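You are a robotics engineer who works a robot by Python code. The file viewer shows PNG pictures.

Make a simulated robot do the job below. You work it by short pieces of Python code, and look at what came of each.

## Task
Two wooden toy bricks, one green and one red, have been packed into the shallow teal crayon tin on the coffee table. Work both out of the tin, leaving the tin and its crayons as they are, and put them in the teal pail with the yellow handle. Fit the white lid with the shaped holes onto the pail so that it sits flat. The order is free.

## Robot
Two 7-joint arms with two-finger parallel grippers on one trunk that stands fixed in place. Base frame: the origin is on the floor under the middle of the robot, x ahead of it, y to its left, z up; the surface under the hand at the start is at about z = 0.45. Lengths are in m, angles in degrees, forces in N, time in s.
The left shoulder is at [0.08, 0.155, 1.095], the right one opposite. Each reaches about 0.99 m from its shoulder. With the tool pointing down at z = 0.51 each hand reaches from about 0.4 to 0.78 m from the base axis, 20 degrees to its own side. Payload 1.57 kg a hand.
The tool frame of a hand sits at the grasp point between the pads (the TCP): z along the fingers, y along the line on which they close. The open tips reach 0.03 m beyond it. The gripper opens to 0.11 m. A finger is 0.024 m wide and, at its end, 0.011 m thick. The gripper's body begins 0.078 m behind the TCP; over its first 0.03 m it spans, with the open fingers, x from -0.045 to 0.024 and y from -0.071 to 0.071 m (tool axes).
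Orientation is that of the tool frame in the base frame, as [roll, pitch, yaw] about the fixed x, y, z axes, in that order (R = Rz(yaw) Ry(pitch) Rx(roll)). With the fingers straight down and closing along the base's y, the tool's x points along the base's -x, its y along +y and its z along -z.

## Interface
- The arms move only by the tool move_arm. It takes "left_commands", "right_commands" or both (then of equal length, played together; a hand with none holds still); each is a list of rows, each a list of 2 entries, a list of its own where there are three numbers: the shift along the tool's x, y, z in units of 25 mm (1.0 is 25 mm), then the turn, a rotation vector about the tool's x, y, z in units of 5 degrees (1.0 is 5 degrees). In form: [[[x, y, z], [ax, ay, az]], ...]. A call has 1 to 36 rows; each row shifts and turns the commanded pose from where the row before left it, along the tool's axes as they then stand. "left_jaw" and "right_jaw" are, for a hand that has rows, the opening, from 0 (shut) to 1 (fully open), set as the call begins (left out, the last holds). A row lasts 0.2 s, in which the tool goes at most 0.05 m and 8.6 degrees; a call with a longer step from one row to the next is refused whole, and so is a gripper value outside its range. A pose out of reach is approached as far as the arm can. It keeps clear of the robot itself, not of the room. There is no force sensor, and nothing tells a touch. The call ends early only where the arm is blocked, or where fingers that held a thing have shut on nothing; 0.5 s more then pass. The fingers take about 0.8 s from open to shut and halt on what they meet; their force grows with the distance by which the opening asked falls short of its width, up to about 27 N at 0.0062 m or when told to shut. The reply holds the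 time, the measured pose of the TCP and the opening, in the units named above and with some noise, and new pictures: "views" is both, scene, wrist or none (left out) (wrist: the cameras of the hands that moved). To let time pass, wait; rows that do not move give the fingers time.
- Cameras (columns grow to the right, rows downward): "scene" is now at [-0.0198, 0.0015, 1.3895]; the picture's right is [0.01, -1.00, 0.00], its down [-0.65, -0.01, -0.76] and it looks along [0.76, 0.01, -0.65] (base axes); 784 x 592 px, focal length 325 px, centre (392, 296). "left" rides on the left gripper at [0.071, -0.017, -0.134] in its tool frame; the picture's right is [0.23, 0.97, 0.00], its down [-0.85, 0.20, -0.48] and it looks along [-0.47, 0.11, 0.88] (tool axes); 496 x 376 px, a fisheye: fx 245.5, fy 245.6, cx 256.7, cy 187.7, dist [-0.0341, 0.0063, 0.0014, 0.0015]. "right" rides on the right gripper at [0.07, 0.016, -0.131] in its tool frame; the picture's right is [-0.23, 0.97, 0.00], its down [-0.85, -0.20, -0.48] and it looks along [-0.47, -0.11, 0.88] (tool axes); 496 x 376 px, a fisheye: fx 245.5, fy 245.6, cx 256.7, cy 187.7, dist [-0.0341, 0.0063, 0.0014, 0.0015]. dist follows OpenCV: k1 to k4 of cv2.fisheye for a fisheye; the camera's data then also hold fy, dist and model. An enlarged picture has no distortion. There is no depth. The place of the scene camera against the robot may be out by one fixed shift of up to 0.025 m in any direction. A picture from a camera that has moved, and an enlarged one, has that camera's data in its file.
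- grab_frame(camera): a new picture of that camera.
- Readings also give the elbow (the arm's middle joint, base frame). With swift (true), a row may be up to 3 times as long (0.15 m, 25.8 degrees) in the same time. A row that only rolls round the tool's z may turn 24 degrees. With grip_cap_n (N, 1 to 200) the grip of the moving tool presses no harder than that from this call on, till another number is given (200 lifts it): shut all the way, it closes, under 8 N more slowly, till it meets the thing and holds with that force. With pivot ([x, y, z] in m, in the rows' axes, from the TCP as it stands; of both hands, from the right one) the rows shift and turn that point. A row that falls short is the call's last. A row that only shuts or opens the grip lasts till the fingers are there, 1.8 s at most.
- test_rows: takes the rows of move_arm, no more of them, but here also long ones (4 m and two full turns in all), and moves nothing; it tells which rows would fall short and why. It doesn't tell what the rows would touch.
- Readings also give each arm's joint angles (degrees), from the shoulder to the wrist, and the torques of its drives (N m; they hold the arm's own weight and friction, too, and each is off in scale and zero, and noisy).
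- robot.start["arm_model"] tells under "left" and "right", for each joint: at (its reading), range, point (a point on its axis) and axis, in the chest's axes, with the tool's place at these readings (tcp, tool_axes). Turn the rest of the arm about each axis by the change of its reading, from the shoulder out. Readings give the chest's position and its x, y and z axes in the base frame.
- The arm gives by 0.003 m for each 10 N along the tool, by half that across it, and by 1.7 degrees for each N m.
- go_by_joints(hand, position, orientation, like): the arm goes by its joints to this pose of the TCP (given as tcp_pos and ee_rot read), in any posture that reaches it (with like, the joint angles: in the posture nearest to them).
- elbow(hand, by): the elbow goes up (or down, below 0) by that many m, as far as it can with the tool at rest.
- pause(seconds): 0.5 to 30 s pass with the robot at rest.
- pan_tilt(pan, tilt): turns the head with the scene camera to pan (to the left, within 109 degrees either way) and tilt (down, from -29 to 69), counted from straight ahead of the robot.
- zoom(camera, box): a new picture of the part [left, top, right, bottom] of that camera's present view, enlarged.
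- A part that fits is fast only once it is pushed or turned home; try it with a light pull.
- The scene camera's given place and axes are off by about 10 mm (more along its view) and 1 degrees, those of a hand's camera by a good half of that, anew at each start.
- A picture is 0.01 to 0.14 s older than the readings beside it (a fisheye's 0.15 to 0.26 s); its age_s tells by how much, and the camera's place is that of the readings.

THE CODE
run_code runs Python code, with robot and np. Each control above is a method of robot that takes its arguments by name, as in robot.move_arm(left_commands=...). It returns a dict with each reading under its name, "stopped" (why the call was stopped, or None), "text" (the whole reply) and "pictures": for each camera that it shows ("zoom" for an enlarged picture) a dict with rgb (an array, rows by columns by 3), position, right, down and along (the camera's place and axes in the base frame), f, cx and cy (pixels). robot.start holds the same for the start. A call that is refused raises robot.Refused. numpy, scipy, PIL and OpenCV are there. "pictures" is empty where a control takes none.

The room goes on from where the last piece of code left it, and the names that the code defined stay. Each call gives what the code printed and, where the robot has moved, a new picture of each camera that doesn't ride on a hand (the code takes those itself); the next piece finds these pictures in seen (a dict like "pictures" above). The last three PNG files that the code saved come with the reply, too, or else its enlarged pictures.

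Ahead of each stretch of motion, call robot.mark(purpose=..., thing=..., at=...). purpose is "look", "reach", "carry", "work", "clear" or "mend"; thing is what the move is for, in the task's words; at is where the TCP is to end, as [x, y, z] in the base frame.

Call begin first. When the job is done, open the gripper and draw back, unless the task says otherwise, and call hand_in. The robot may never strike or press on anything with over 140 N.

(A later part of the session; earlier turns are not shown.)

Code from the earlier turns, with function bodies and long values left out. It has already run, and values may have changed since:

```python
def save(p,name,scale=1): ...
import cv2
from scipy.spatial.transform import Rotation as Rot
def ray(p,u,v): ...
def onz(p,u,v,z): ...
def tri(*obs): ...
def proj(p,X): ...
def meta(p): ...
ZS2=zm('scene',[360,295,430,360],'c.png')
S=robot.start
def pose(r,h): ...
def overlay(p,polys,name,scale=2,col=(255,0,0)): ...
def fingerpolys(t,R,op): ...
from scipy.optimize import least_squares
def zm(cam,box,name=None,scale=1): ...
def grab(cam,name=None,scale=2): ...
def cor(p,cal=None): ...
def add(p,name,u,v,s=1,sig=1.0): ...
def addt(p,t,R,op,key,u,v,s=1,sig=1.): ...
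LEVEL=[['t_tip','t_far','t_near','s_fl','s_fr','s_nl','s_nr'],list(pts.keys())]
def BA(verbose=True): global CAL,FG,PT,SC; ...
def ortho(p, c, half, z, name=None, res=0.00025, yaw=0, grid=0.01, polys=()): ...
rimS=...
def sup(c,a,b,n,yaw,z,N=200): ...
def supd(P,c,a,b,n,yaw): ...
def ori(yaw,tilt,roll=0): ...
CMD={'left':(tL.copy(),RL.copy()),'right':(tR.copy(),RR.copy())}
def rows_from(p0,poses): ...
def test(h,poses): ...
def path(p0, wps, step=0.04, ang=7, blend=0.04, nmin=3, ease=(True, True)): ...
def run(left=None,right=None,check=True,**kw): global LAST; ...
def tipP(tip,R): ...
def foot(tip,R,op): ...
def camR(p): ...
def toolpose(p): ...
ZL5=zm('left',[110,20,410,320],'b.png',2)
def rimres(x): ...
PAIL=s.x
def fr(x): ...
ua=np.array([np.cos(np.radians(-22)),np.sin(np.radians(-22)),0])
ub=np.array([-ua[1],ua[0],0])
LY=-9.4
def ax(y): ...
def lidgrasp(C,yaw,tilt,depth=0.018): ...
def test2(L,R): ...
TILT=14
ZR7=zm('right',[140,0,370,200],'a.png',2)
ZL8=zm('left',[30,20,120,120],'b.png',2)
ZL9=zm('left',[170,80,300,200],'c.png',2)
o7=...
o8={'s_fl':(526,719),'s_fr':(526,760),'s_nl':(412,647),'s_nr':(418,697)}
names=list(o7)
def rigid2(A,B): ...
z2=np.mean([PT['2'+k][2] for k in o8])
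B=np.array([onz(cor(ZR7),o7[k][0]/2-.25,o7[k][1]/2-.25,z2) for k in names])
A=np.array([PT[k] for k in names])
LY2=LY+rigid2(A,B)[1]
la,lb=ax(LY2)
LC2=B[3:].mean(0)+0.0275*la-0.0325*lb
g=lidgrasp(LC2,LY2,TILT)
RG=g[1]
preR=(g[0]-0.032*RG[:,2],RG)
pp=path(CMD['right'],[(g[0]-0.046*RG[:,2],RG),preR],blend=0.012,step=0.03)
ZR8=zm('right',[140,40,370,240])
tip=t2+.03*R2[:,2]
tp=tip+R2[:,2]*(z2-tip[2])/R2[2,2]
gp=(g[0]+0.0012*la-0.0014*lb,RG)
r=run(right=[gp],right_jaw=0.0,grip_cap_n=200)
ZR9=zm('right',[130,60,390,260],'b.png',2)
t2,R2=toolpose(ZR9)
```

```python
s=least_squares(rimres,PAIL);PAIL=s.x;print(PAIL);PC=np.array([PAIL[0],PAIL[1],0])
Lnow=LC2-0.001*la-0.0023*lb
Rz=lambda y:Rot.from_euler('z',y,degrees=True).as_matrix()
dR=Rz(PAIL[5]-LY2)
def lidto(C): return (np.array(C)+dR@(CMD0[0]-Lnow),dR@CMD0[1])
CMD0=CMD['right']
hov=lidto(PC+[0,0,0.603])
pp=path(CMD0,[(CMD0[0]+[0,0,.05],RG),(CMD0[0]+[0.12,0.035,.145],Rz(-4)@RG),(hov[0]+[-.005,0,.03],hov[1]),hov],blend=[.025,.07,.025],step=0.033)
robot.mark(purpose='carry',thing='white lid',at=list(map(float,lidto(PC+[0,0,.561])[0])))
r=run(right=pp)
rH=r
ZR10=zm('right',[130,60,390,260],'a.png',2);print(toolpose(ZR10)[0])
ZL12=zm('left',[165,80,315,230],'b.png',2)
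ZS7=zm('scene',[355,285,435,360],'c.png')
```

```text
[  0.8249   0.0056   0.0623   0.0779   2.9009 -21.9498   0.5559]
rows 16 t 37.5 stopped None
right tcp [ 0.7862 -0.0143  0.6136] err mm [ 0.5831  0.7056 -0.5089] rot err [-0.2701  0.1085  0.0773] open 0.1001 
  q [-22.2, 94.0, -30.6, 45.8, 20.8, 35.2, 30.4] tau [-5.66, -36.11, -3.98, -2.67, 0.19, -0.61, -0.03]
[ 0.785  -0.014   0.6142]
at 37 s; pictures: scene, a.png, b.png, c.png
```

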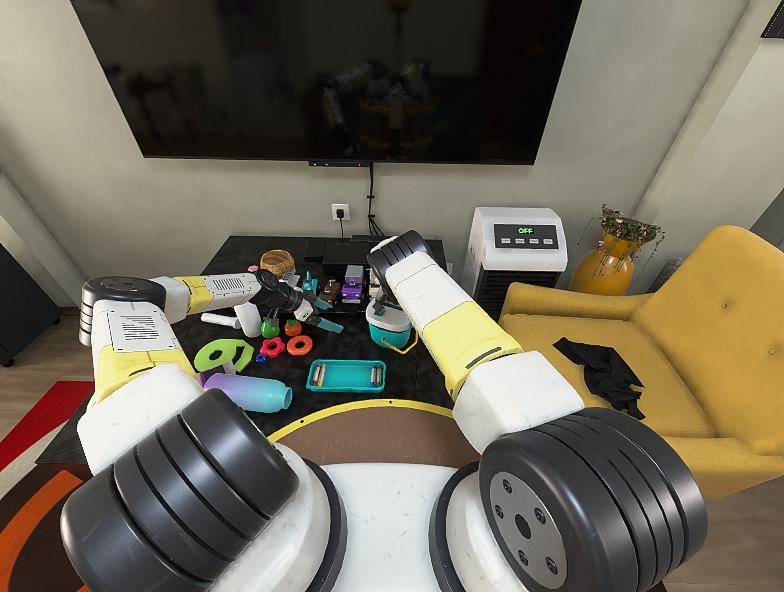

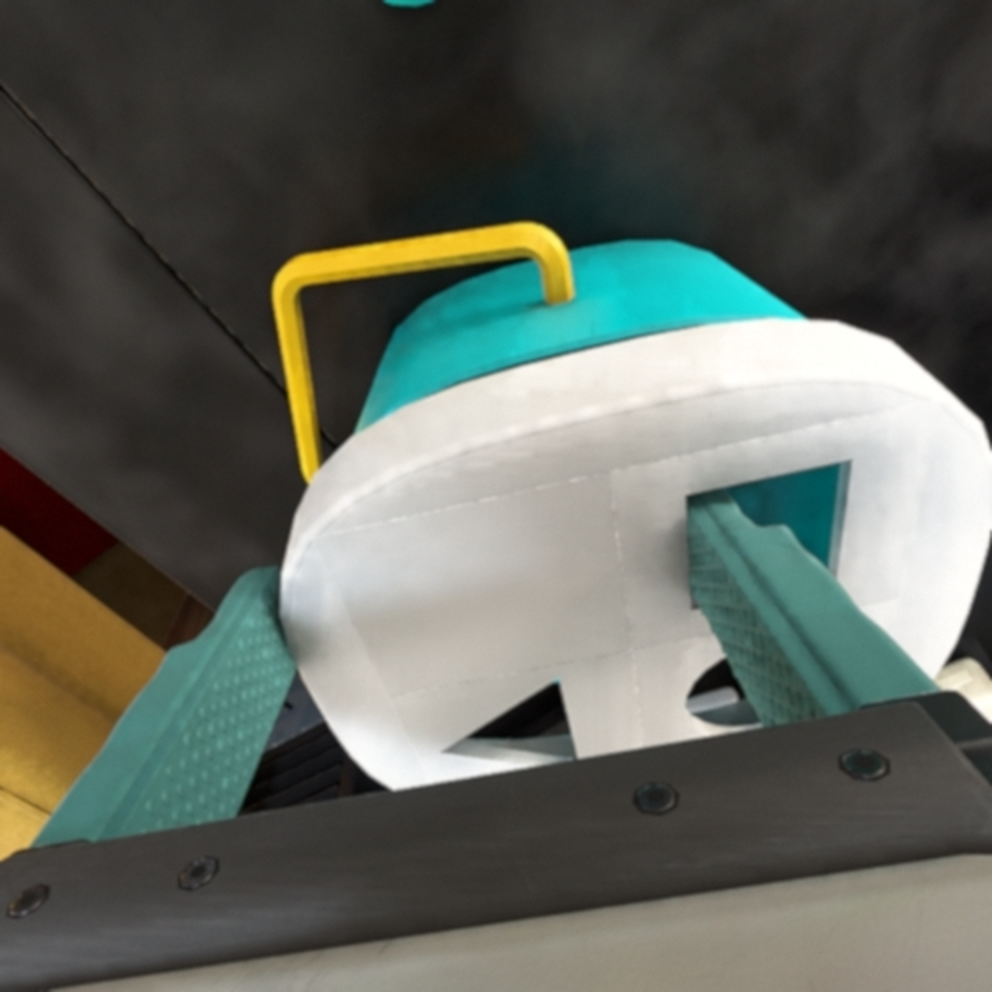

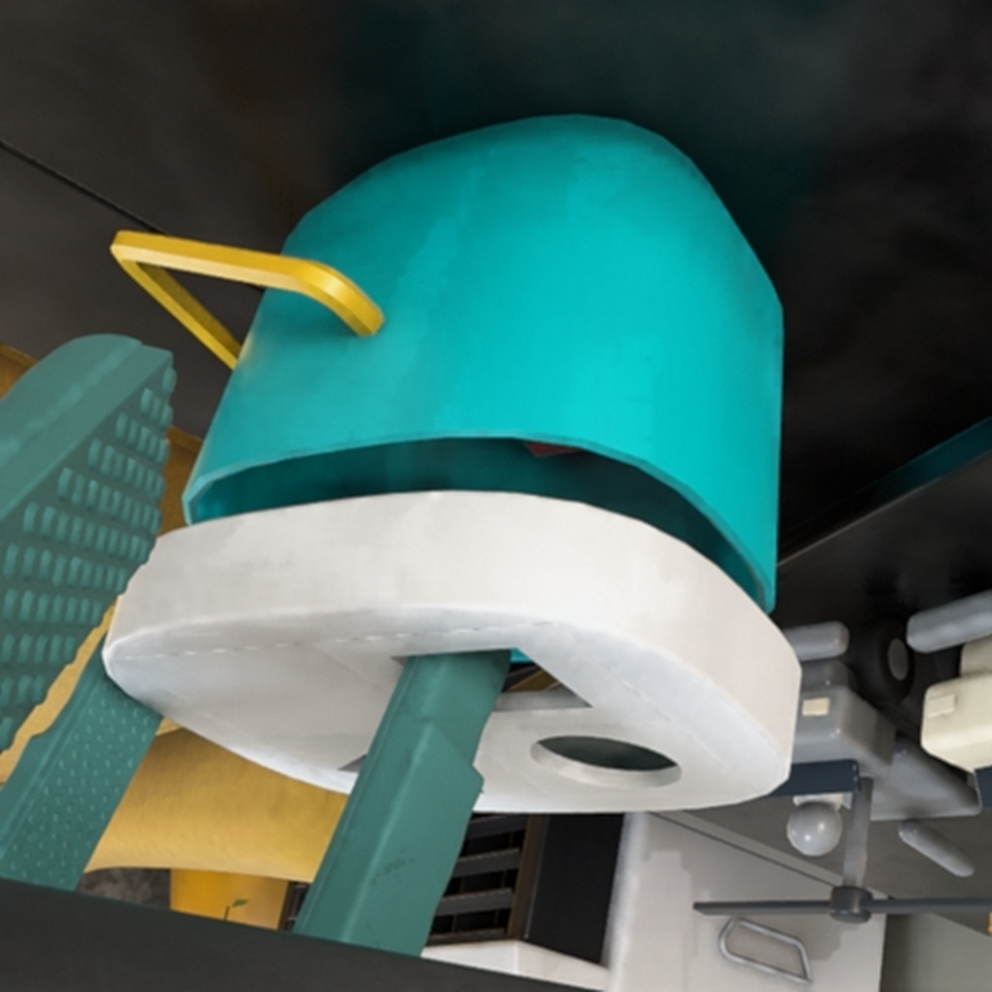

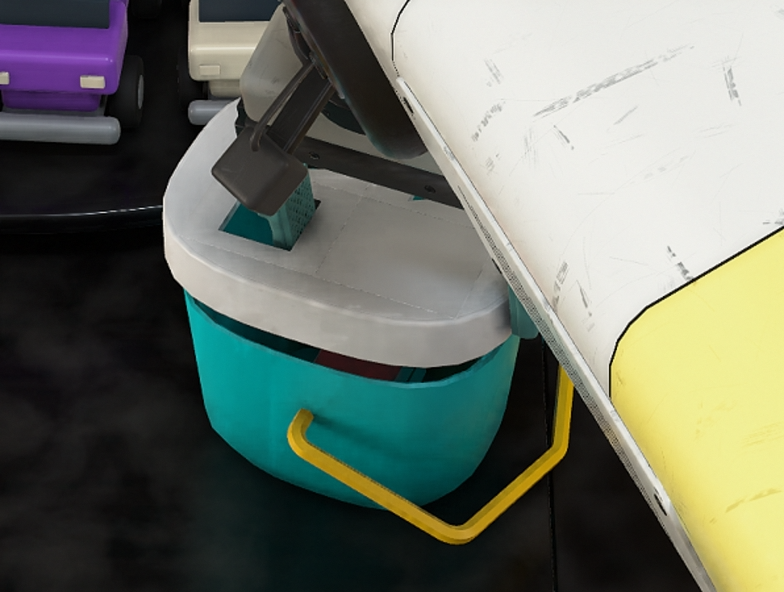

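```python
h2=lambda L:np.array(L,float)/2-.25
rimL9=h2([(164,608),(168,632),(186,657),(230,692),(280,725),(325,751),(375,771),(430,786),(500,794),(580,796),(660,792),(740,784),(790,774),(830,757),(850,735),(849,712),(832,672),(800,630),(762,594),(718,565),(672,546),(620,534),(555,528),(480,527),(410,532),(330,544),(260,560),(215,572),(185,585)])
def pixd(p,P,uv):
    c=proj(p,P);a=c[:-1];d=c[1:]-a;out=[]
    for q in uv:
        t=np.clip(((q-a)*d).sum(1)/((d*d).sum(1)+1e-12),0,1);e=q-(a+t[:,None]*d);n=np.linalg.norm(e,axis=1);i=n.argmin()
        out.append(n[i]*np.sign(d[i,0]*e[i,1]-d[i,1]*e[i,0]))
    return np.array(out)
cL9,cS2,cL12,cS7=cor(ZL9),cor(ZS2),cor(ZL12),cor(ZS7)
f=lambda x:np.concatenate([pixd(cL9,sup(x[:2],*x[2:7]),rimL9),pixd(cS2,sup(x[:2],*x[2:7]),np.array(rimS,float))])
s=least_squares(f,PAIL,x_scale=[.001]*4+[.1,1,.001]);P2=s.x;print('pail',P2,np.std(s.fun))
bL=h2([(158,540),(215,520),(280,502),(360,494),(440,490),(520,494),(580,504),(630,518),(680,541),(720,567),(760,605),(790,645),(801,675)])
tLd=h2([(103,657),(112,681),(150,708),(200,741),(270,772),(340,793),(480,810),(560,813),(640,812),(720,806),(765,797),(789,776)])
bS=np.array([(165,258),(172,279),(190,294),(220,314),(260,332),(310,347),(360,359),(400,366),(430,367),(463,364),(495,350),(512,333)],float)
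tS=np.array([(163,210),(165,187),(178,163),(195,138),(210,120),(230,103)],float)
SQL={'s_nl':(-.0445,.0497),'s_nr':(-.0445,.0153),'s_fl':(-.0102,.0497),'s_fr':(-.0102,.0153)}
def lidm(x):
    R=Rot.from_euler('xyz',x[3:6],degrees=True).as_matrix()
    T=lambda P:np.array(P)@R.T+x[:3]
    return T(sup((0,0),x[6],x[7],2.9,0,0)),T(sup((0,0),x[6],x[7],2.9,0,-x[8])),T
def f(x):
    top,bot,T=lidm(x)
    r=[pixd(cL12,bot,bL),pixd(cL12,top,tLd),pixd(cS7,bot,bS),pixd(cS7,top,tS)]
    for k,uv in (('s_nl',(218,231)),('s_nr',(291,252)),('s_fr',(321,199))): r.append(proj(cS7,T([*SQL[k],0]))[0]-uv)
    for k,uv in (('s_nl',(518,649)),('s_fl',(593,707)),('s_nr',(390,657))): r.append(proj(cL12,T([*SQL[k],0]))[0]-h2(uv))
    return np.concatenate(r)
s=least_squares(f,[*PC[:2],.603,0,0,-22,.069,.085,.029],x_scale=[.001]*3+[1]*3+[.001]*3,loss='soft_l1');LID=s.x;print('lid',LID,np.std(s.fun))
top,bot,T=lidm(LID);d=T([0,0,-LID[8]])-[*P2[:2],P2[6]];print('lid bottom centre - rim',d@ua,d@ub,d[2])
for n,uv,z in (('pivot',(560,297),.5221),('c1',(287,277),.491)):
    X=onz(cor(ZR10),*h2(uv),z);print(n,(X-PC)@ua,(X-PC)@ub)
overlay(cL12,[top,bot,sup(P2[:2],*P2[2:7])],'a.png');overlay(cS7,[top,bot,sup(P2[:2],*P2[2:7])],'b.png',1);overlay(cor(ZR10),[top,bot,sup(P2[:2],*P2[2:7])],'c.png')
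```

```text
pail [  0.8236   0.0056   0.0625   0.0779   2.9063 -22.0708   0.5564] 1.7032970540761472
lid [  0.8252   0.0053   0.6031  -0.7287   0.2079 -21.5062   0.0694   0.0856
   0.0277] 1.3800514003166013
lid bottom centre - rim 0.001437933359887347 -3.341074006638871e-05 0.019041109845206905
pivot -0.061763783029371924 0.0019016862148470508
c1 -0.07628743660590119 -0.07868718657258957
at 37 s; pictures: a.png, b.png, c.png
```

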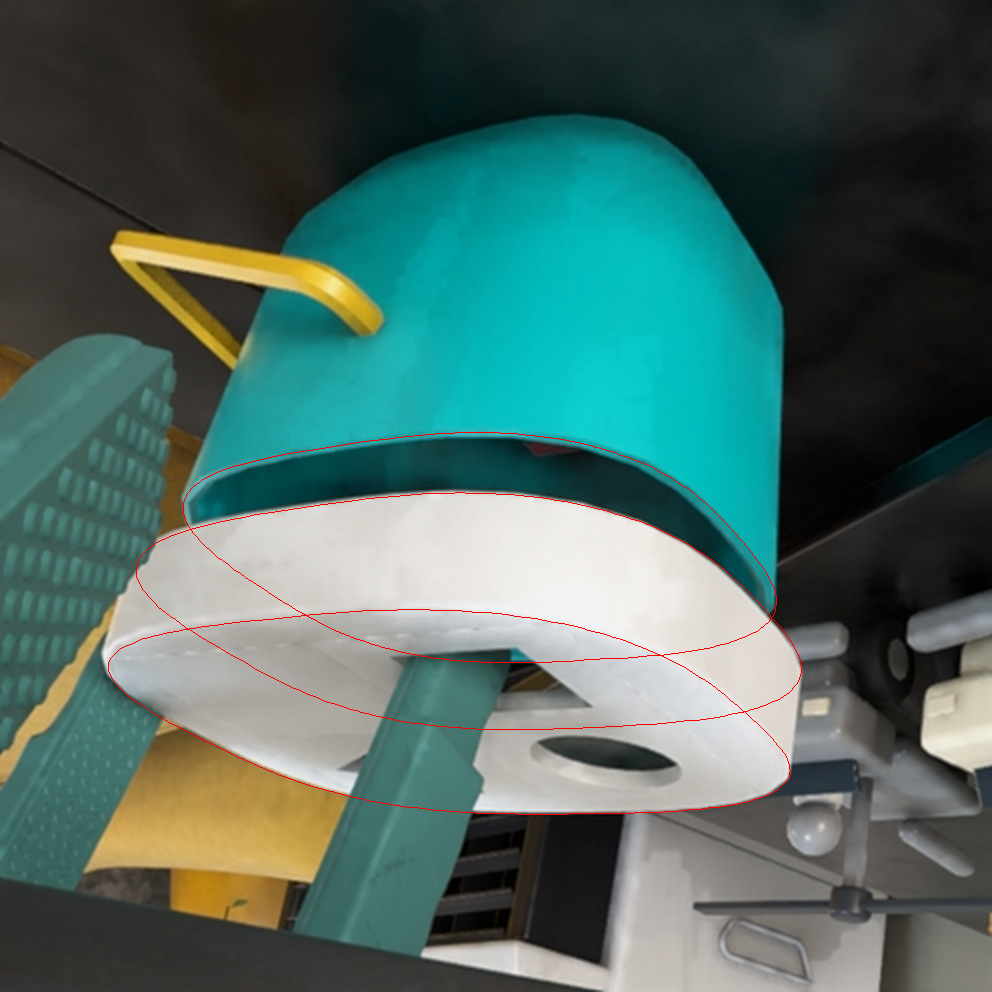

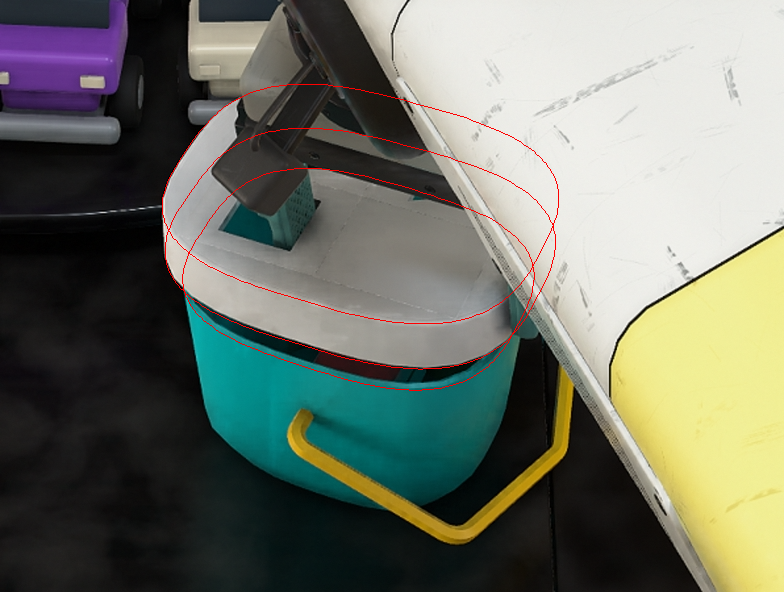

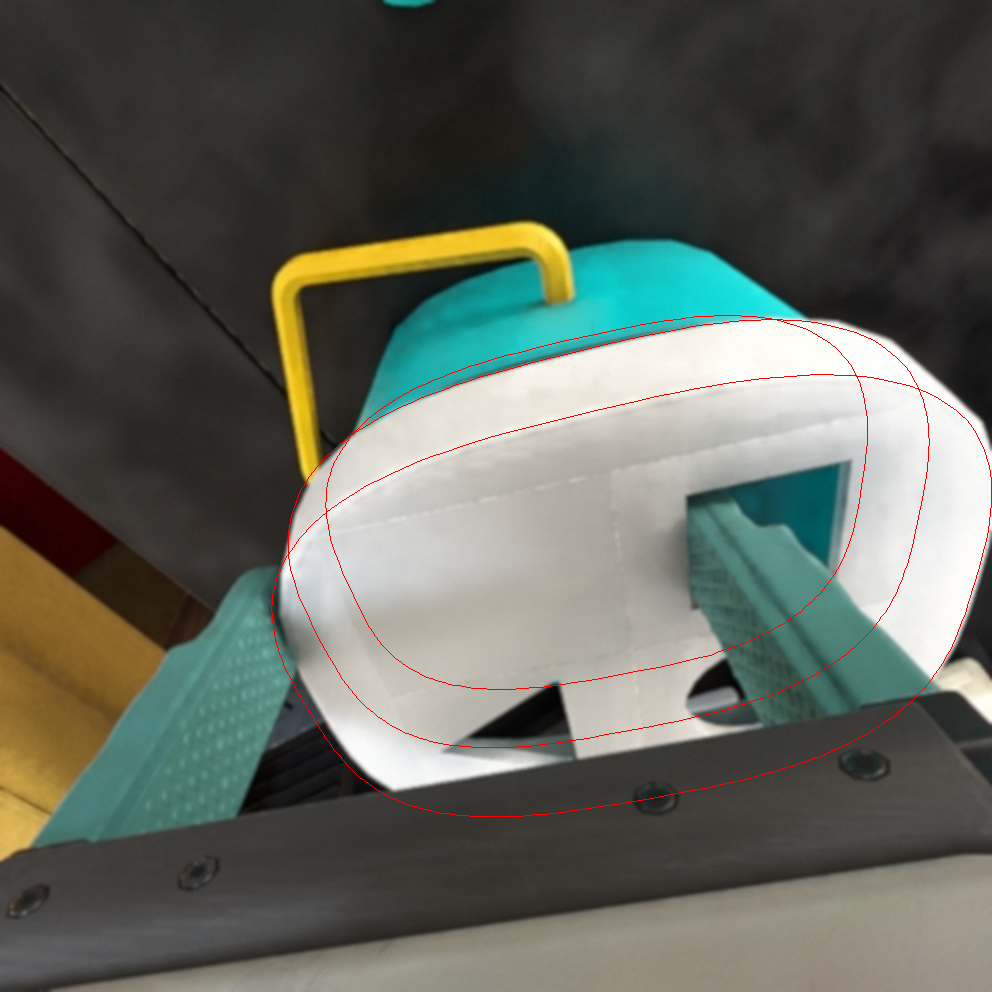

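```python
Cl=LID[:3].copy()
dRc=Rz(-0.35)@Rot.from_rotvec(np.radians(0.45)*ua).as_matrix()
c,Rc_=CMD['right']
base=(Cl+dRc@(c-Cl)-0.0011*ua,dRc@Rc_)
def at(ztop): return (base[0]+[0,0,ztop-Cl[2]],base[1])
robot.mark(purpose='carry',thing='white lid',at=list(map(float,at(.561)[0])))
r=run(right=path(CMD['right'],[at(.592),at(.576)],step=0.009,blend=.004))
rE=r
ZR11=zm('right',[130,60,390,260],'a.png',2);print(toolpose(ZR11)[0])
ZL13=zm('left',[165,80,315,230]);ZS8=zm('scene',[355,285,435,360])
def ideal(z): return list(lidm(np.array([*P2[:2],z,0,0,P2[5],*LID[6:]]))[:2])
overlay(cor(ZL13),ideal(.576),'b.png');overlay(cor(ZS8),ideal(.576),'c.png',1)
```

```text
rows 6 t 38.8 stopped None
right tcp [ 0.7846 -0.0136  0.5886] err mm [0.159  0.8307 1.8366] rot err [ 0.6714 -0.497  -0.2842] open 0.1 
  q [-20.7, 97.2, -30.0, 42.4, 21.3, 33.9, 31.1] tau [-5.16, -31.17, -4.05, -1.59, -0.41, 0.45, -0.32]
[ 0.7855 -0.0136  0.5893]
at 39 s; pictures: scene, a.png, b.png, c.png
```

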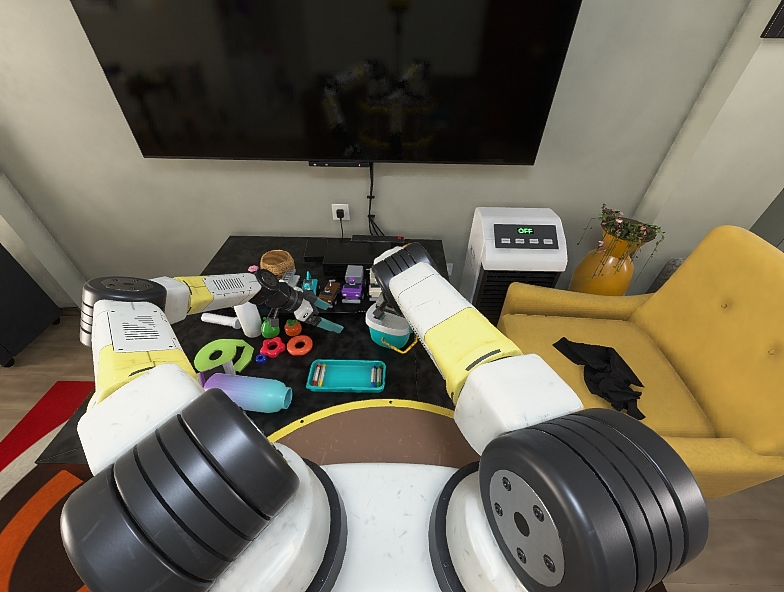

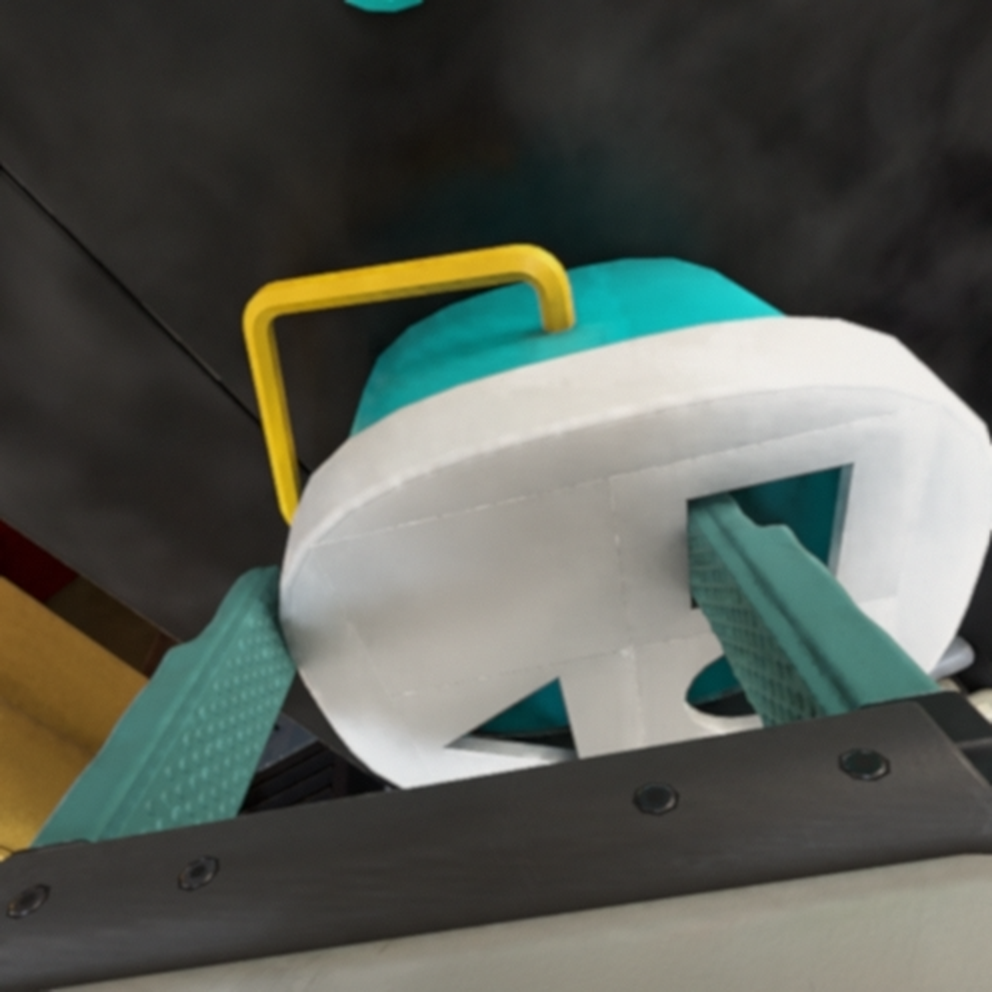

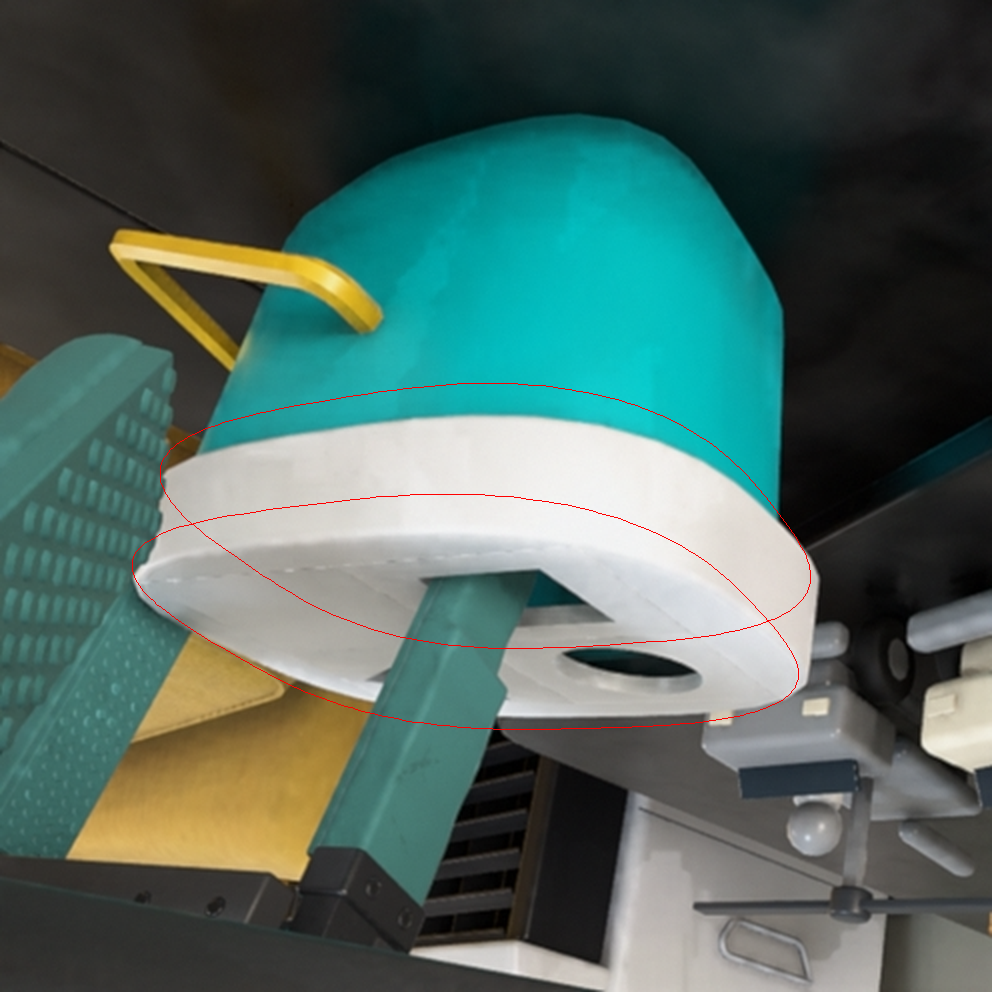

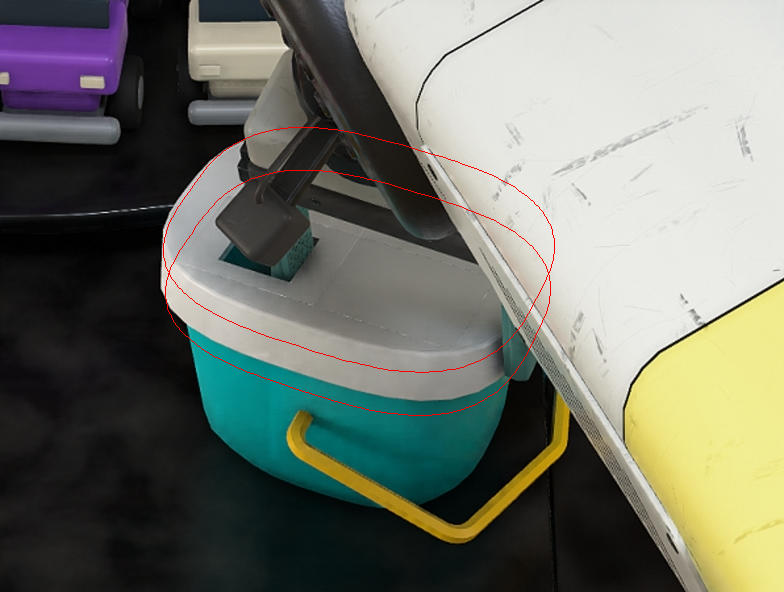

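```python
def fitlid(pL,pS,bL,tLd,bS,tS,sqS,sqL,z0=.58):
    cL,cS=cor(pL),cor(pS)
    def f(y):
        top,bot,T=lidm(np.concatenate([y,LID[6:]]))
        r=[pixd(cL,bot,h2(bL)),pixd(cL,top,h2(tLd)),pixd(cS,bot,np.array(bS,float)),pixd(cS,top,np.array(tS,float))]
        for k,uv in sqS.items(): r.append(proj(cS,T([*SQL[k],0]))[0]-uv)
        for k,uv in sqL.items(): r.append(proj(cL,T([*SQL[k],0]))[0]-h2(uv))
        return np.concatenate(r)
    s=least_squares(f,[*PC[:2],z0,0,0,-22],x_scale=[.001]*3+[1]*3,loss='soft_l1');x=np.concatenate([s.x,LID[6:]])
    top,bot,T=lidm(x);d=T([0,0,-LID[8]])-[*P2[:2],P2[6]];print('lid',s.x,np.std(s.fun),'bottom centre - rim',d@ua,d@ub,d[2])
    return x
X=fitlid(ZL13,ZS8,[(166,472),(200,454),(260,436),(330,423),(400,418),(480,415),(550,418),(610,427),(660,441),(700,460),(740,487),(780,519),(808,555),(819,580)],
[(133,578),(143,598),(180,622),(230,651),(290,680),(350,698),(520,717),(600,717),(700,714),(760,707),(795,697),(808,682)],
[(162,286),(170,306),(188,323),(220,345),(260,364),(310,381),(360,394),(400,400),(430,401),(463,398),(490,386),(503,376)],[(161,245),(164,217),(178,196),(195,177),(212,160),(235,145)],
{'s_nl':(218,258),'s_nr':(290,282),'s_fr':(320,238)},{'s_nl':(540,570),'s_fl':(616,621),'s_nr':(419,578)})
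top,bot,T=lidm(X)
for P,dd in zip(bot[::10],supd(bot,P2[:2],*P2[2:6])[::10]):
    q=P-[*P2[:2],P2[6]];print('a %.0f b %.0f dz %.1f outside %.1f'%(q@ua*1e3,q@ub*1e3,q[2]*1e3,dd*1e3))
overlay(cor(ZL13),[top,bot,sup(P2[:2],*P2[2:7])],'a.png');overlay(cor(ZS8),[top,bot,sup(P2[:2],*P2[2:7])],'b.png',1)
print(meta(ZL13)['position'],meta(ZL12)['position'],meta(ZL9)['position'])
# wrench from torques
AM=S['arm_model']
def fk(h,q):
    m=AM[h];R=np.eye(3);t=np.zeros(3);ax_=[];pt=[]
    for i in range(7):
        a=np.array(m['axis'][i]);p=np.array(m['point'][i]);ax_.append(R@a);pt.append(R@p+t)
        Ri=Rot.from_rotvec(a*np.radians(q[i]-m['at'][i])).as_matrix();t=t+R@(p-Ri@p);R=R@Ri
    return R@np.array(m['tcp'])+t,np.array(ax_),np.array(pt)
def wrench(r1,r0,h='right'):
    t,a,p=fk(h,r1[h+'_joint angles']);J=np.hstack([np.cross(a,t-p),a])
    d=np.array(r1[h+'_joint torques'])-np.array(r0[h+'_joint torques']);w=1/np.array([.5,.6,.5,.4,.1,.1,.1])
    return -np.linalg.lstsq(J*w[:,None],d*w,rcond=None)[0]
print(wrench(rE,rH))
```

```text
lid [  0.8267   0.0058   0.5776   0.9281   4.9912 -22.0373] 1.5633748039795672 bottom centre - rim 0.00033954029386266797 0.0017545080914921785 -0.006302298116158345
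a 69 b 2 dz -12.3 outside 6.9
a 67 b 40 dz -11.5 outside 8.0
a 60 b 61 dz -10.6 outside 9.1
a 48 b 76 dz -9.3 outside 9.7
a 31 b 84 dz -7.7 outside 9.8
a 1 b 87 dz -4.9 outside 9.5
a -30 b 84 dz -2.3 outside 9.5
a -47 b 76 dz -0.9 outside 9.2
a -59 b 61 dz -0.1 outside 8.4
a -66 b 40 dz 0.1 outside 7.3
a -69 b 2 dz -0.3 outside 6.2
a -66 b -36 dz -1.1 outside 6.6
a -59 b -58 dz -2.0 outside 6.7
a -48 b -72 dz -3.3 outside 6.5
a -31 b -81 dz -5.0 outside 6.2
a 0 b -84 dz -7.7 outside 5.9
a 31 b -81 dz -10.3 outside 6.3
a 48 b -72 dz -11.7 outside 6.8
a 60 b -58 dz -12.5 outside 7.2
a 67 b -36 dz -12.7 outside 7.2
a 69 b 2 dz -12.3 outside 6.9
[0.6454 0.3261 0.7159] [0.6453 0.3261 0.716 ] [0.6454 0.3259 0.7159]
[-13.1029  -3.4701  11.1634   1.8678  -3.3778   0.429 ]
at 39 s; pictures: a.png, b.png
```

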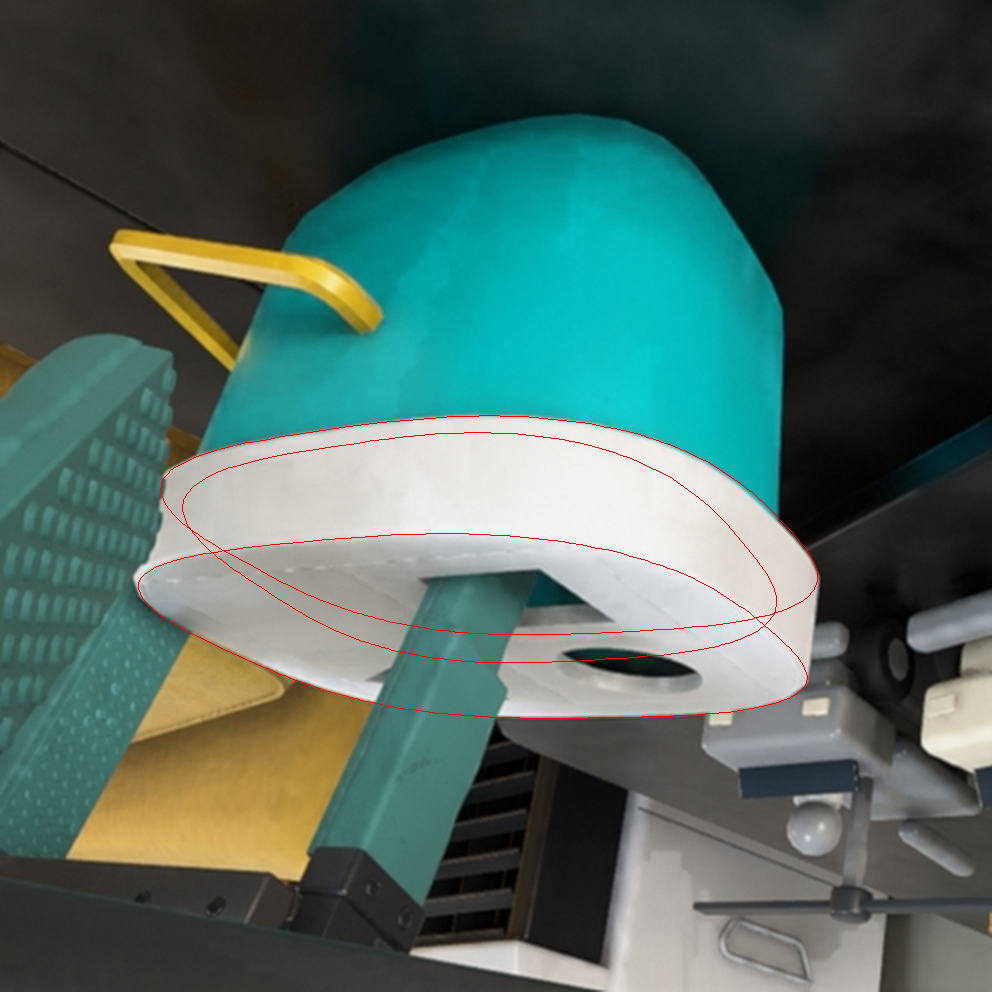

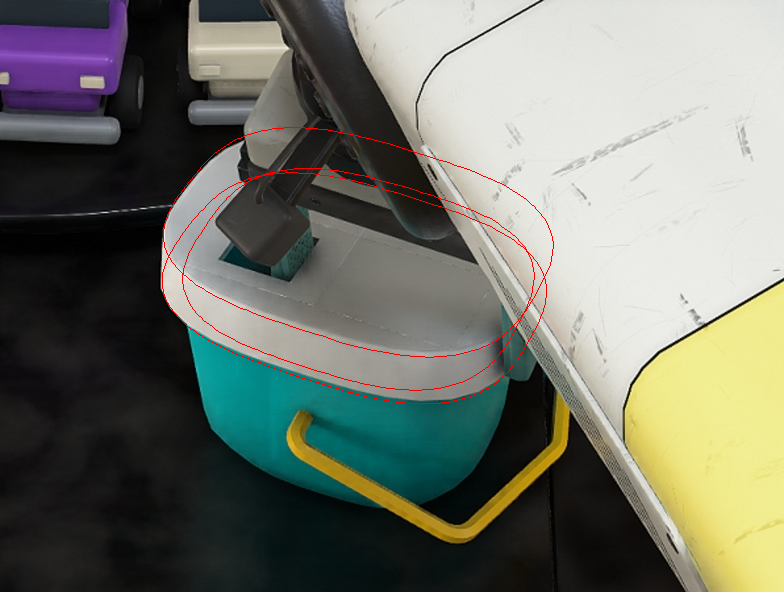

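```python
def H(t,R): M=np.eye(4);M[:3,:3]=R;M[:3,3]=t;return M
def HL(x): return H(x[:3],Rot.from_euler('xyz',x[3:6],degrees=True).as_matrix())
inv=np.linalg.inv
G_h=inv(H(*toolpose(ZR10)))@HL(LID);G_e=inv(H(*toolpose(ZR11)))@HL(X)
for p in ([-.022,.015,-.0025,1],[-.015,-.085,-.008,1]): print(G_h@p,G_e@p)
E=inv(H(*hov))@H(*toolpose(ZR10))   # unloaded tracking error
def want(a,b,dz,pitch,G=None):
    G=G_e if G is None else G
    R=Rot.from_euler('xyz',[0,pitch,P2[5]],degrees=True).as_matrix()
    c=np.array([*P2[:2],P2[6]+dz])+a*ua+b*ub+R[:,2]*LID[8]
    M=H(c,R)@inv(G)@inv(E);return (M[:3,3],M[:3,:3])
seq=[want(0,.001,-.003,3.8),want(-.001,.0007,-.0027,3.5),want(-.0022,.0006,-.0027,3.5),want(-.0022,.0006,-.0035,2.8),want(-.0021,.0006,-.005,1.6),want(-.002,.0006,-.0062,.6),want(-.0018,.0006,-.007,0)]
for s_ in seq: print((s_[0]-CMD['right'][0])*1000,np.degrees(Rot.from_matrix(s_[1]@CMD['right'][1].T).as_rotvec()))
robot.mark(purpose='mend',thing='white lid',at=list(map(float,seq[-1][0])))
r=run(right=seq);print(wrench(r,rH))
ZR12=zm('right',[130,60,390,260],'a.png',2);print(toolpose(ZR12)[0])
ZL14=zm('left',[165,80,315,230]);ZS9=zm('scene',[355,285,435,360])
zt=P2[6]-.007+LID[8]
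overlay(cor(ZL14),ideal(zt),'b.png');overlay(cor(ZS9),ideal(zt),'c.png',1)
```

```text
[-0.0045  0.0478  0.0151  1.    ] [-0.0048  0.0483  0.0149  1.    ]
[-0.0107 -0.0522  0.0214  1.    ] [-0.0105 -0.0517  0.0218  1.    ]
[0.5445 0.1012 5.7538] [-0.3453 -1.377  -0.2824]
[-0.6847  0.2746  5.9051] [-0.4574 -1.6553 -0.2818]
[-1.8348  0.6314  5.9051] [-0.4574 -1.6553 -0.2818]
[-2.2746  0.8097  4.7538] [-0.7188 -2.3046 -0.2806]
[-2.9264  1.0741  2.6383] [-1.1669 -3.4178 -0.2786]
[-3.4449  1.2845  0.9125] [-1.5404 -4.3454 -0.2768]
[-3.6221  1.3566 -0.2084] [-1.7645 -4.902  -0.2757]
rows 7 t 40.8 stopped None
right tcp [ 0.7811 -0.0132  0.586 ] err mm [ 0.2811 -0.1259 -0.555 ] rot err [0.1024 0.0696 0.1871] open 0.0998 
  q [-24.5, 96.1, -31.8, 49.9, 21.1, 25.7, 33.3] tau [-5.24, -34.66, -5.25, -2.45, 0.06, -0.59, -0.03]
[-3.501  -0.287   3.2548  0.6402 -0.4552  0.307 ]
[ 0.7789 -0.0124  0.5868]
at 41 s; pictures: scene, a.png, b.png, c.png
```

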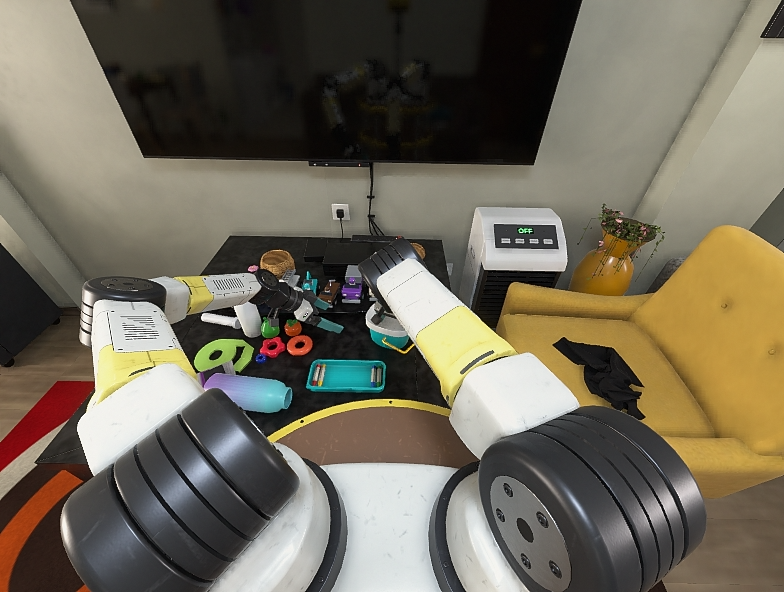

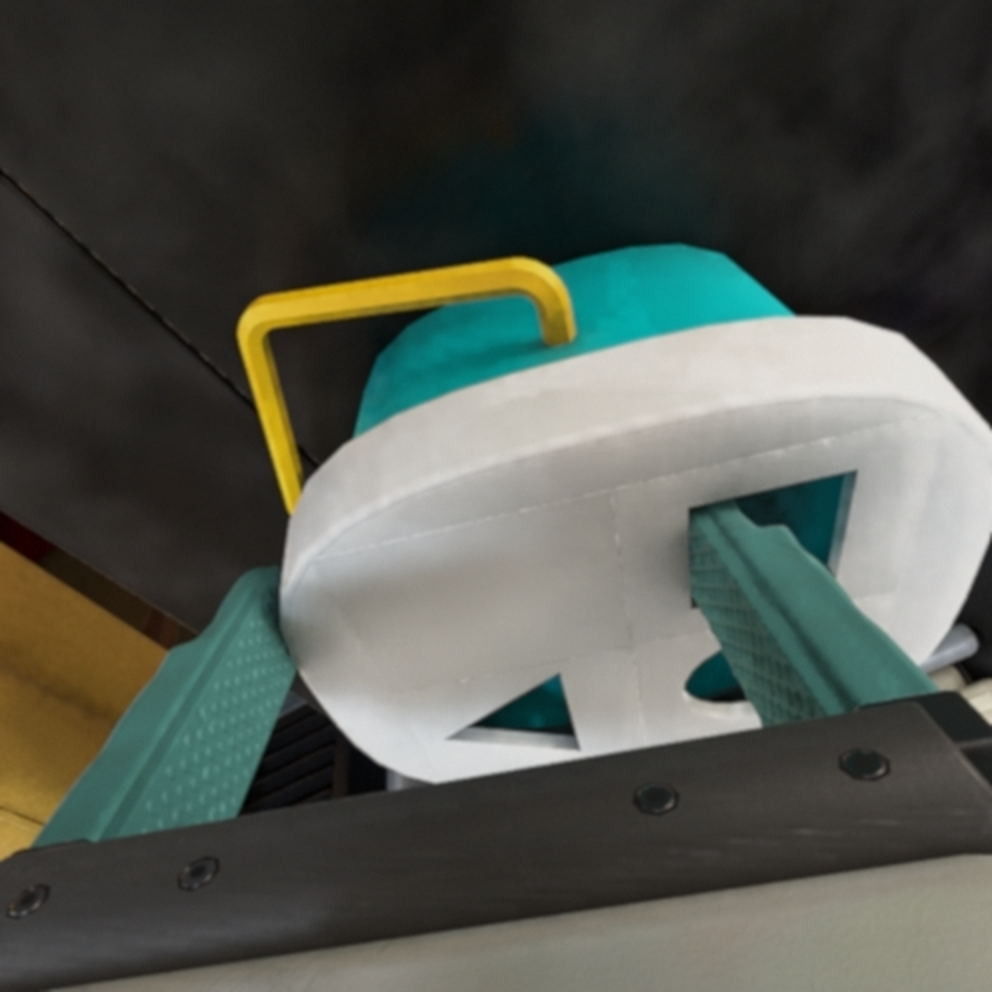

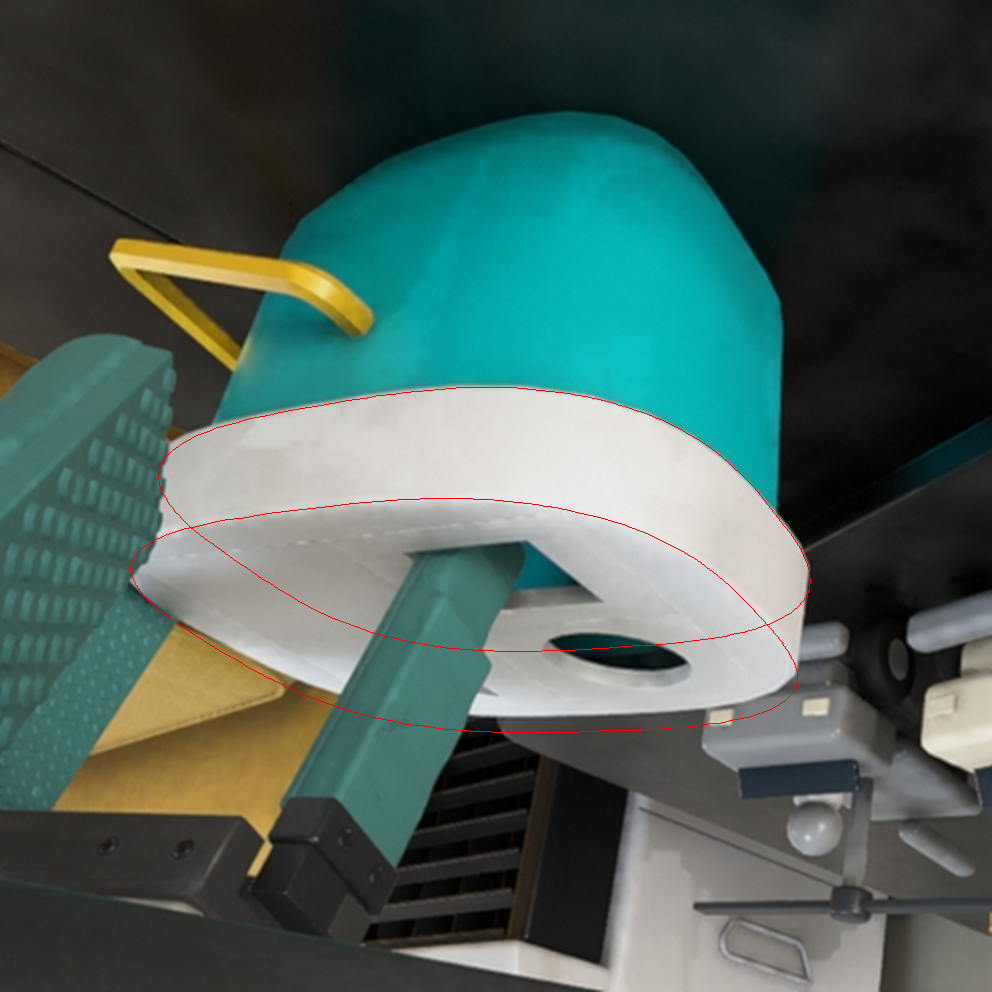

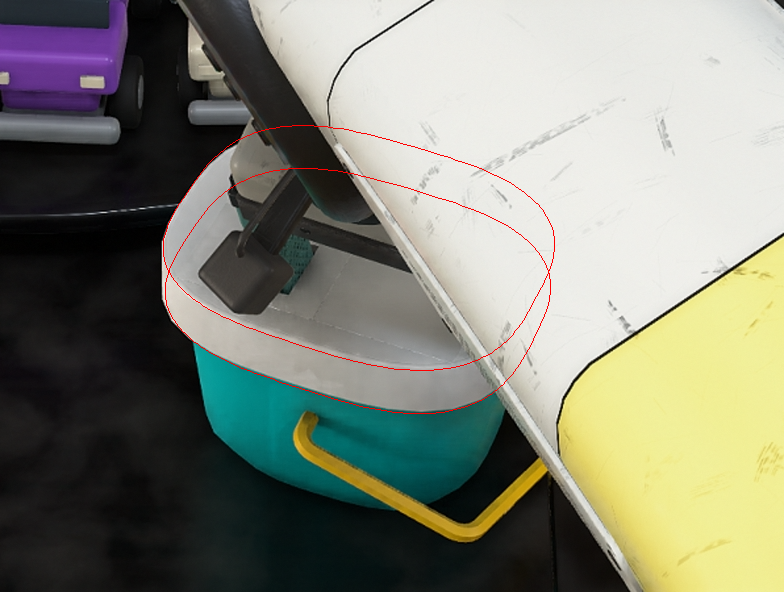

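```python
X2=fitlid(ZL14,ZS9,[(168,441),(210,424),(270,408),(330,397),(400,388),(470,385),(540,388),(600,398),(650,413),(700,438),(740,470),(778,514),(800,548),(809,570)],
[(130,581),(145,600),(180,623),(230,650),(290,679),(335,695),(480,717),(560,716),(640,714),(700,710),(750,703),(785,688),(799,672)],
[(163,300),(172,322),(192,341),(220,358),(260,375),(310,392),(360,405),(400,411),(430,411),(463,408),(490,395)],[(161,255),(165,224),(178,200),(195,180),(212,164),(228,152)],
{'s_nr':(288,295),'s_fr':(317,250)},{'s_nl':(526,540),'s_fl':(603,602),'s_nr':(402,552)})
G_2=inv(H(*toolpose(ZR12)))@HL(X2)
for p in ([-.022,.015,-.0025,1],[-.015,-.085,-.008,1]): print(G_h@p,G_2@p)
# lid in hand from the right camera alone
TRI={'t_tip':(.0275,-.058),'t_near':(.0055,-.0203),'t_far':(.0495,-.0203)};LP={**SQL,**TRI}
def pnp(p,o):
    c=cor(p)
    f=lambda y:np.concatenate([proj(c,(HL(y)@[*LP[k],0,1])[:3])[0]-h2(uv) for k,uv in o.items()])
    t=toolpose(p)[0];s=least_squares(f,[*(t+[.04,.02,-.01]),0,0,-20],x_scale=[.001]*3+[1]*3);print(s.x,np.std(s.fun));return s.x
pnp(ZR9,{'s_nl':(853,459),'s_nr':(687,495),'s_fr':(692,609),'t_tip':(440,752),'t_near':(559,678)})
pnp(ZR10,{'s_nl':(853,459),'s_nr':(687,495),'s_fr':(692,609),'t_tip':(440,752),'t_near':(559,679)})
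pnp(ZR11,{'s_nl':(855,463),'s_nr':(688,499),'s_fr':(692,609),'t_tip':(441,748),'t_near':(559,676)})
pnp(ZR12,{'s_nl':(858,470),'s_nr':(690,508),'s_fr':(692,608),'t_tip':(443,740),'t_near':(560,672),'t_far':(581,751)})
for n,s0,l0,s1,l1 in (('pivot',(304,414),(370,322),(310,416),(361,324)),('c1',(459,535),(120,243),(467,534),(118,252))):
    a=tri((cor(ZS7),*s0),(cor(ZL12),*h2(l0)))[0];b=tri((cor(ZS9),*s1),(cor(ZL14),*h2(l1)))[0];print(n,(b-a)@ua,(b-a)@ub,(b-a)[2])
def diffim(p,q,name,s=2):
    a=cv2.cvtColor(p['rgb'],cv2.COLOR_RGB2GRAY);b=cv2.cvtColor(q['rgb'],cv2.COLOR_RGB2GRAY);save({'rgb':np.stack([a,b,b],-1)},name,s)
diffim(ZL12,ZL14,'a.png');diffim(ZS7,ZS9,'b.png',1)
```

```text
lid [  0.8226   0.0065   0.5759   0.1104   2.4903 -20.7061] 1.5985878911118039 bottom centre - rim -0.0025305208082929648 0.00048113739814838 -0.008135383538006913
[-0.0045  0.0478  0.0151  1.    ] [-0.0057  0.0484  0.0157  1.    ]
[-0.0107 -0.0522  0.0214  1.    ] [-0.0134 -0.0514  0.0235  1.    ]
[  0.489   -0.0955   0.4793  -0.5473   0.534  -10.3558] 0.25581149250874924
[  0.8251   0.0074   0.6033  -0.8122   0.5374 -21.9896] 0.272606054186633
[  0.8264   0.0075   0.5786   0.8418   2.5989 -22.485 ] 0.24901488825913723
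[  0.8212   0.0083   0.5769   0.0161   2.6147 -21.6374] 0.4224086160995055
pivot 0.00019961604373347746 -0.002915295488652854 -0.00020953071325313655
c1 0.002196027057220867 -0.0030992254568050818 0.00016700316082723932
at 41 s; pictures: a.png, b.png
```

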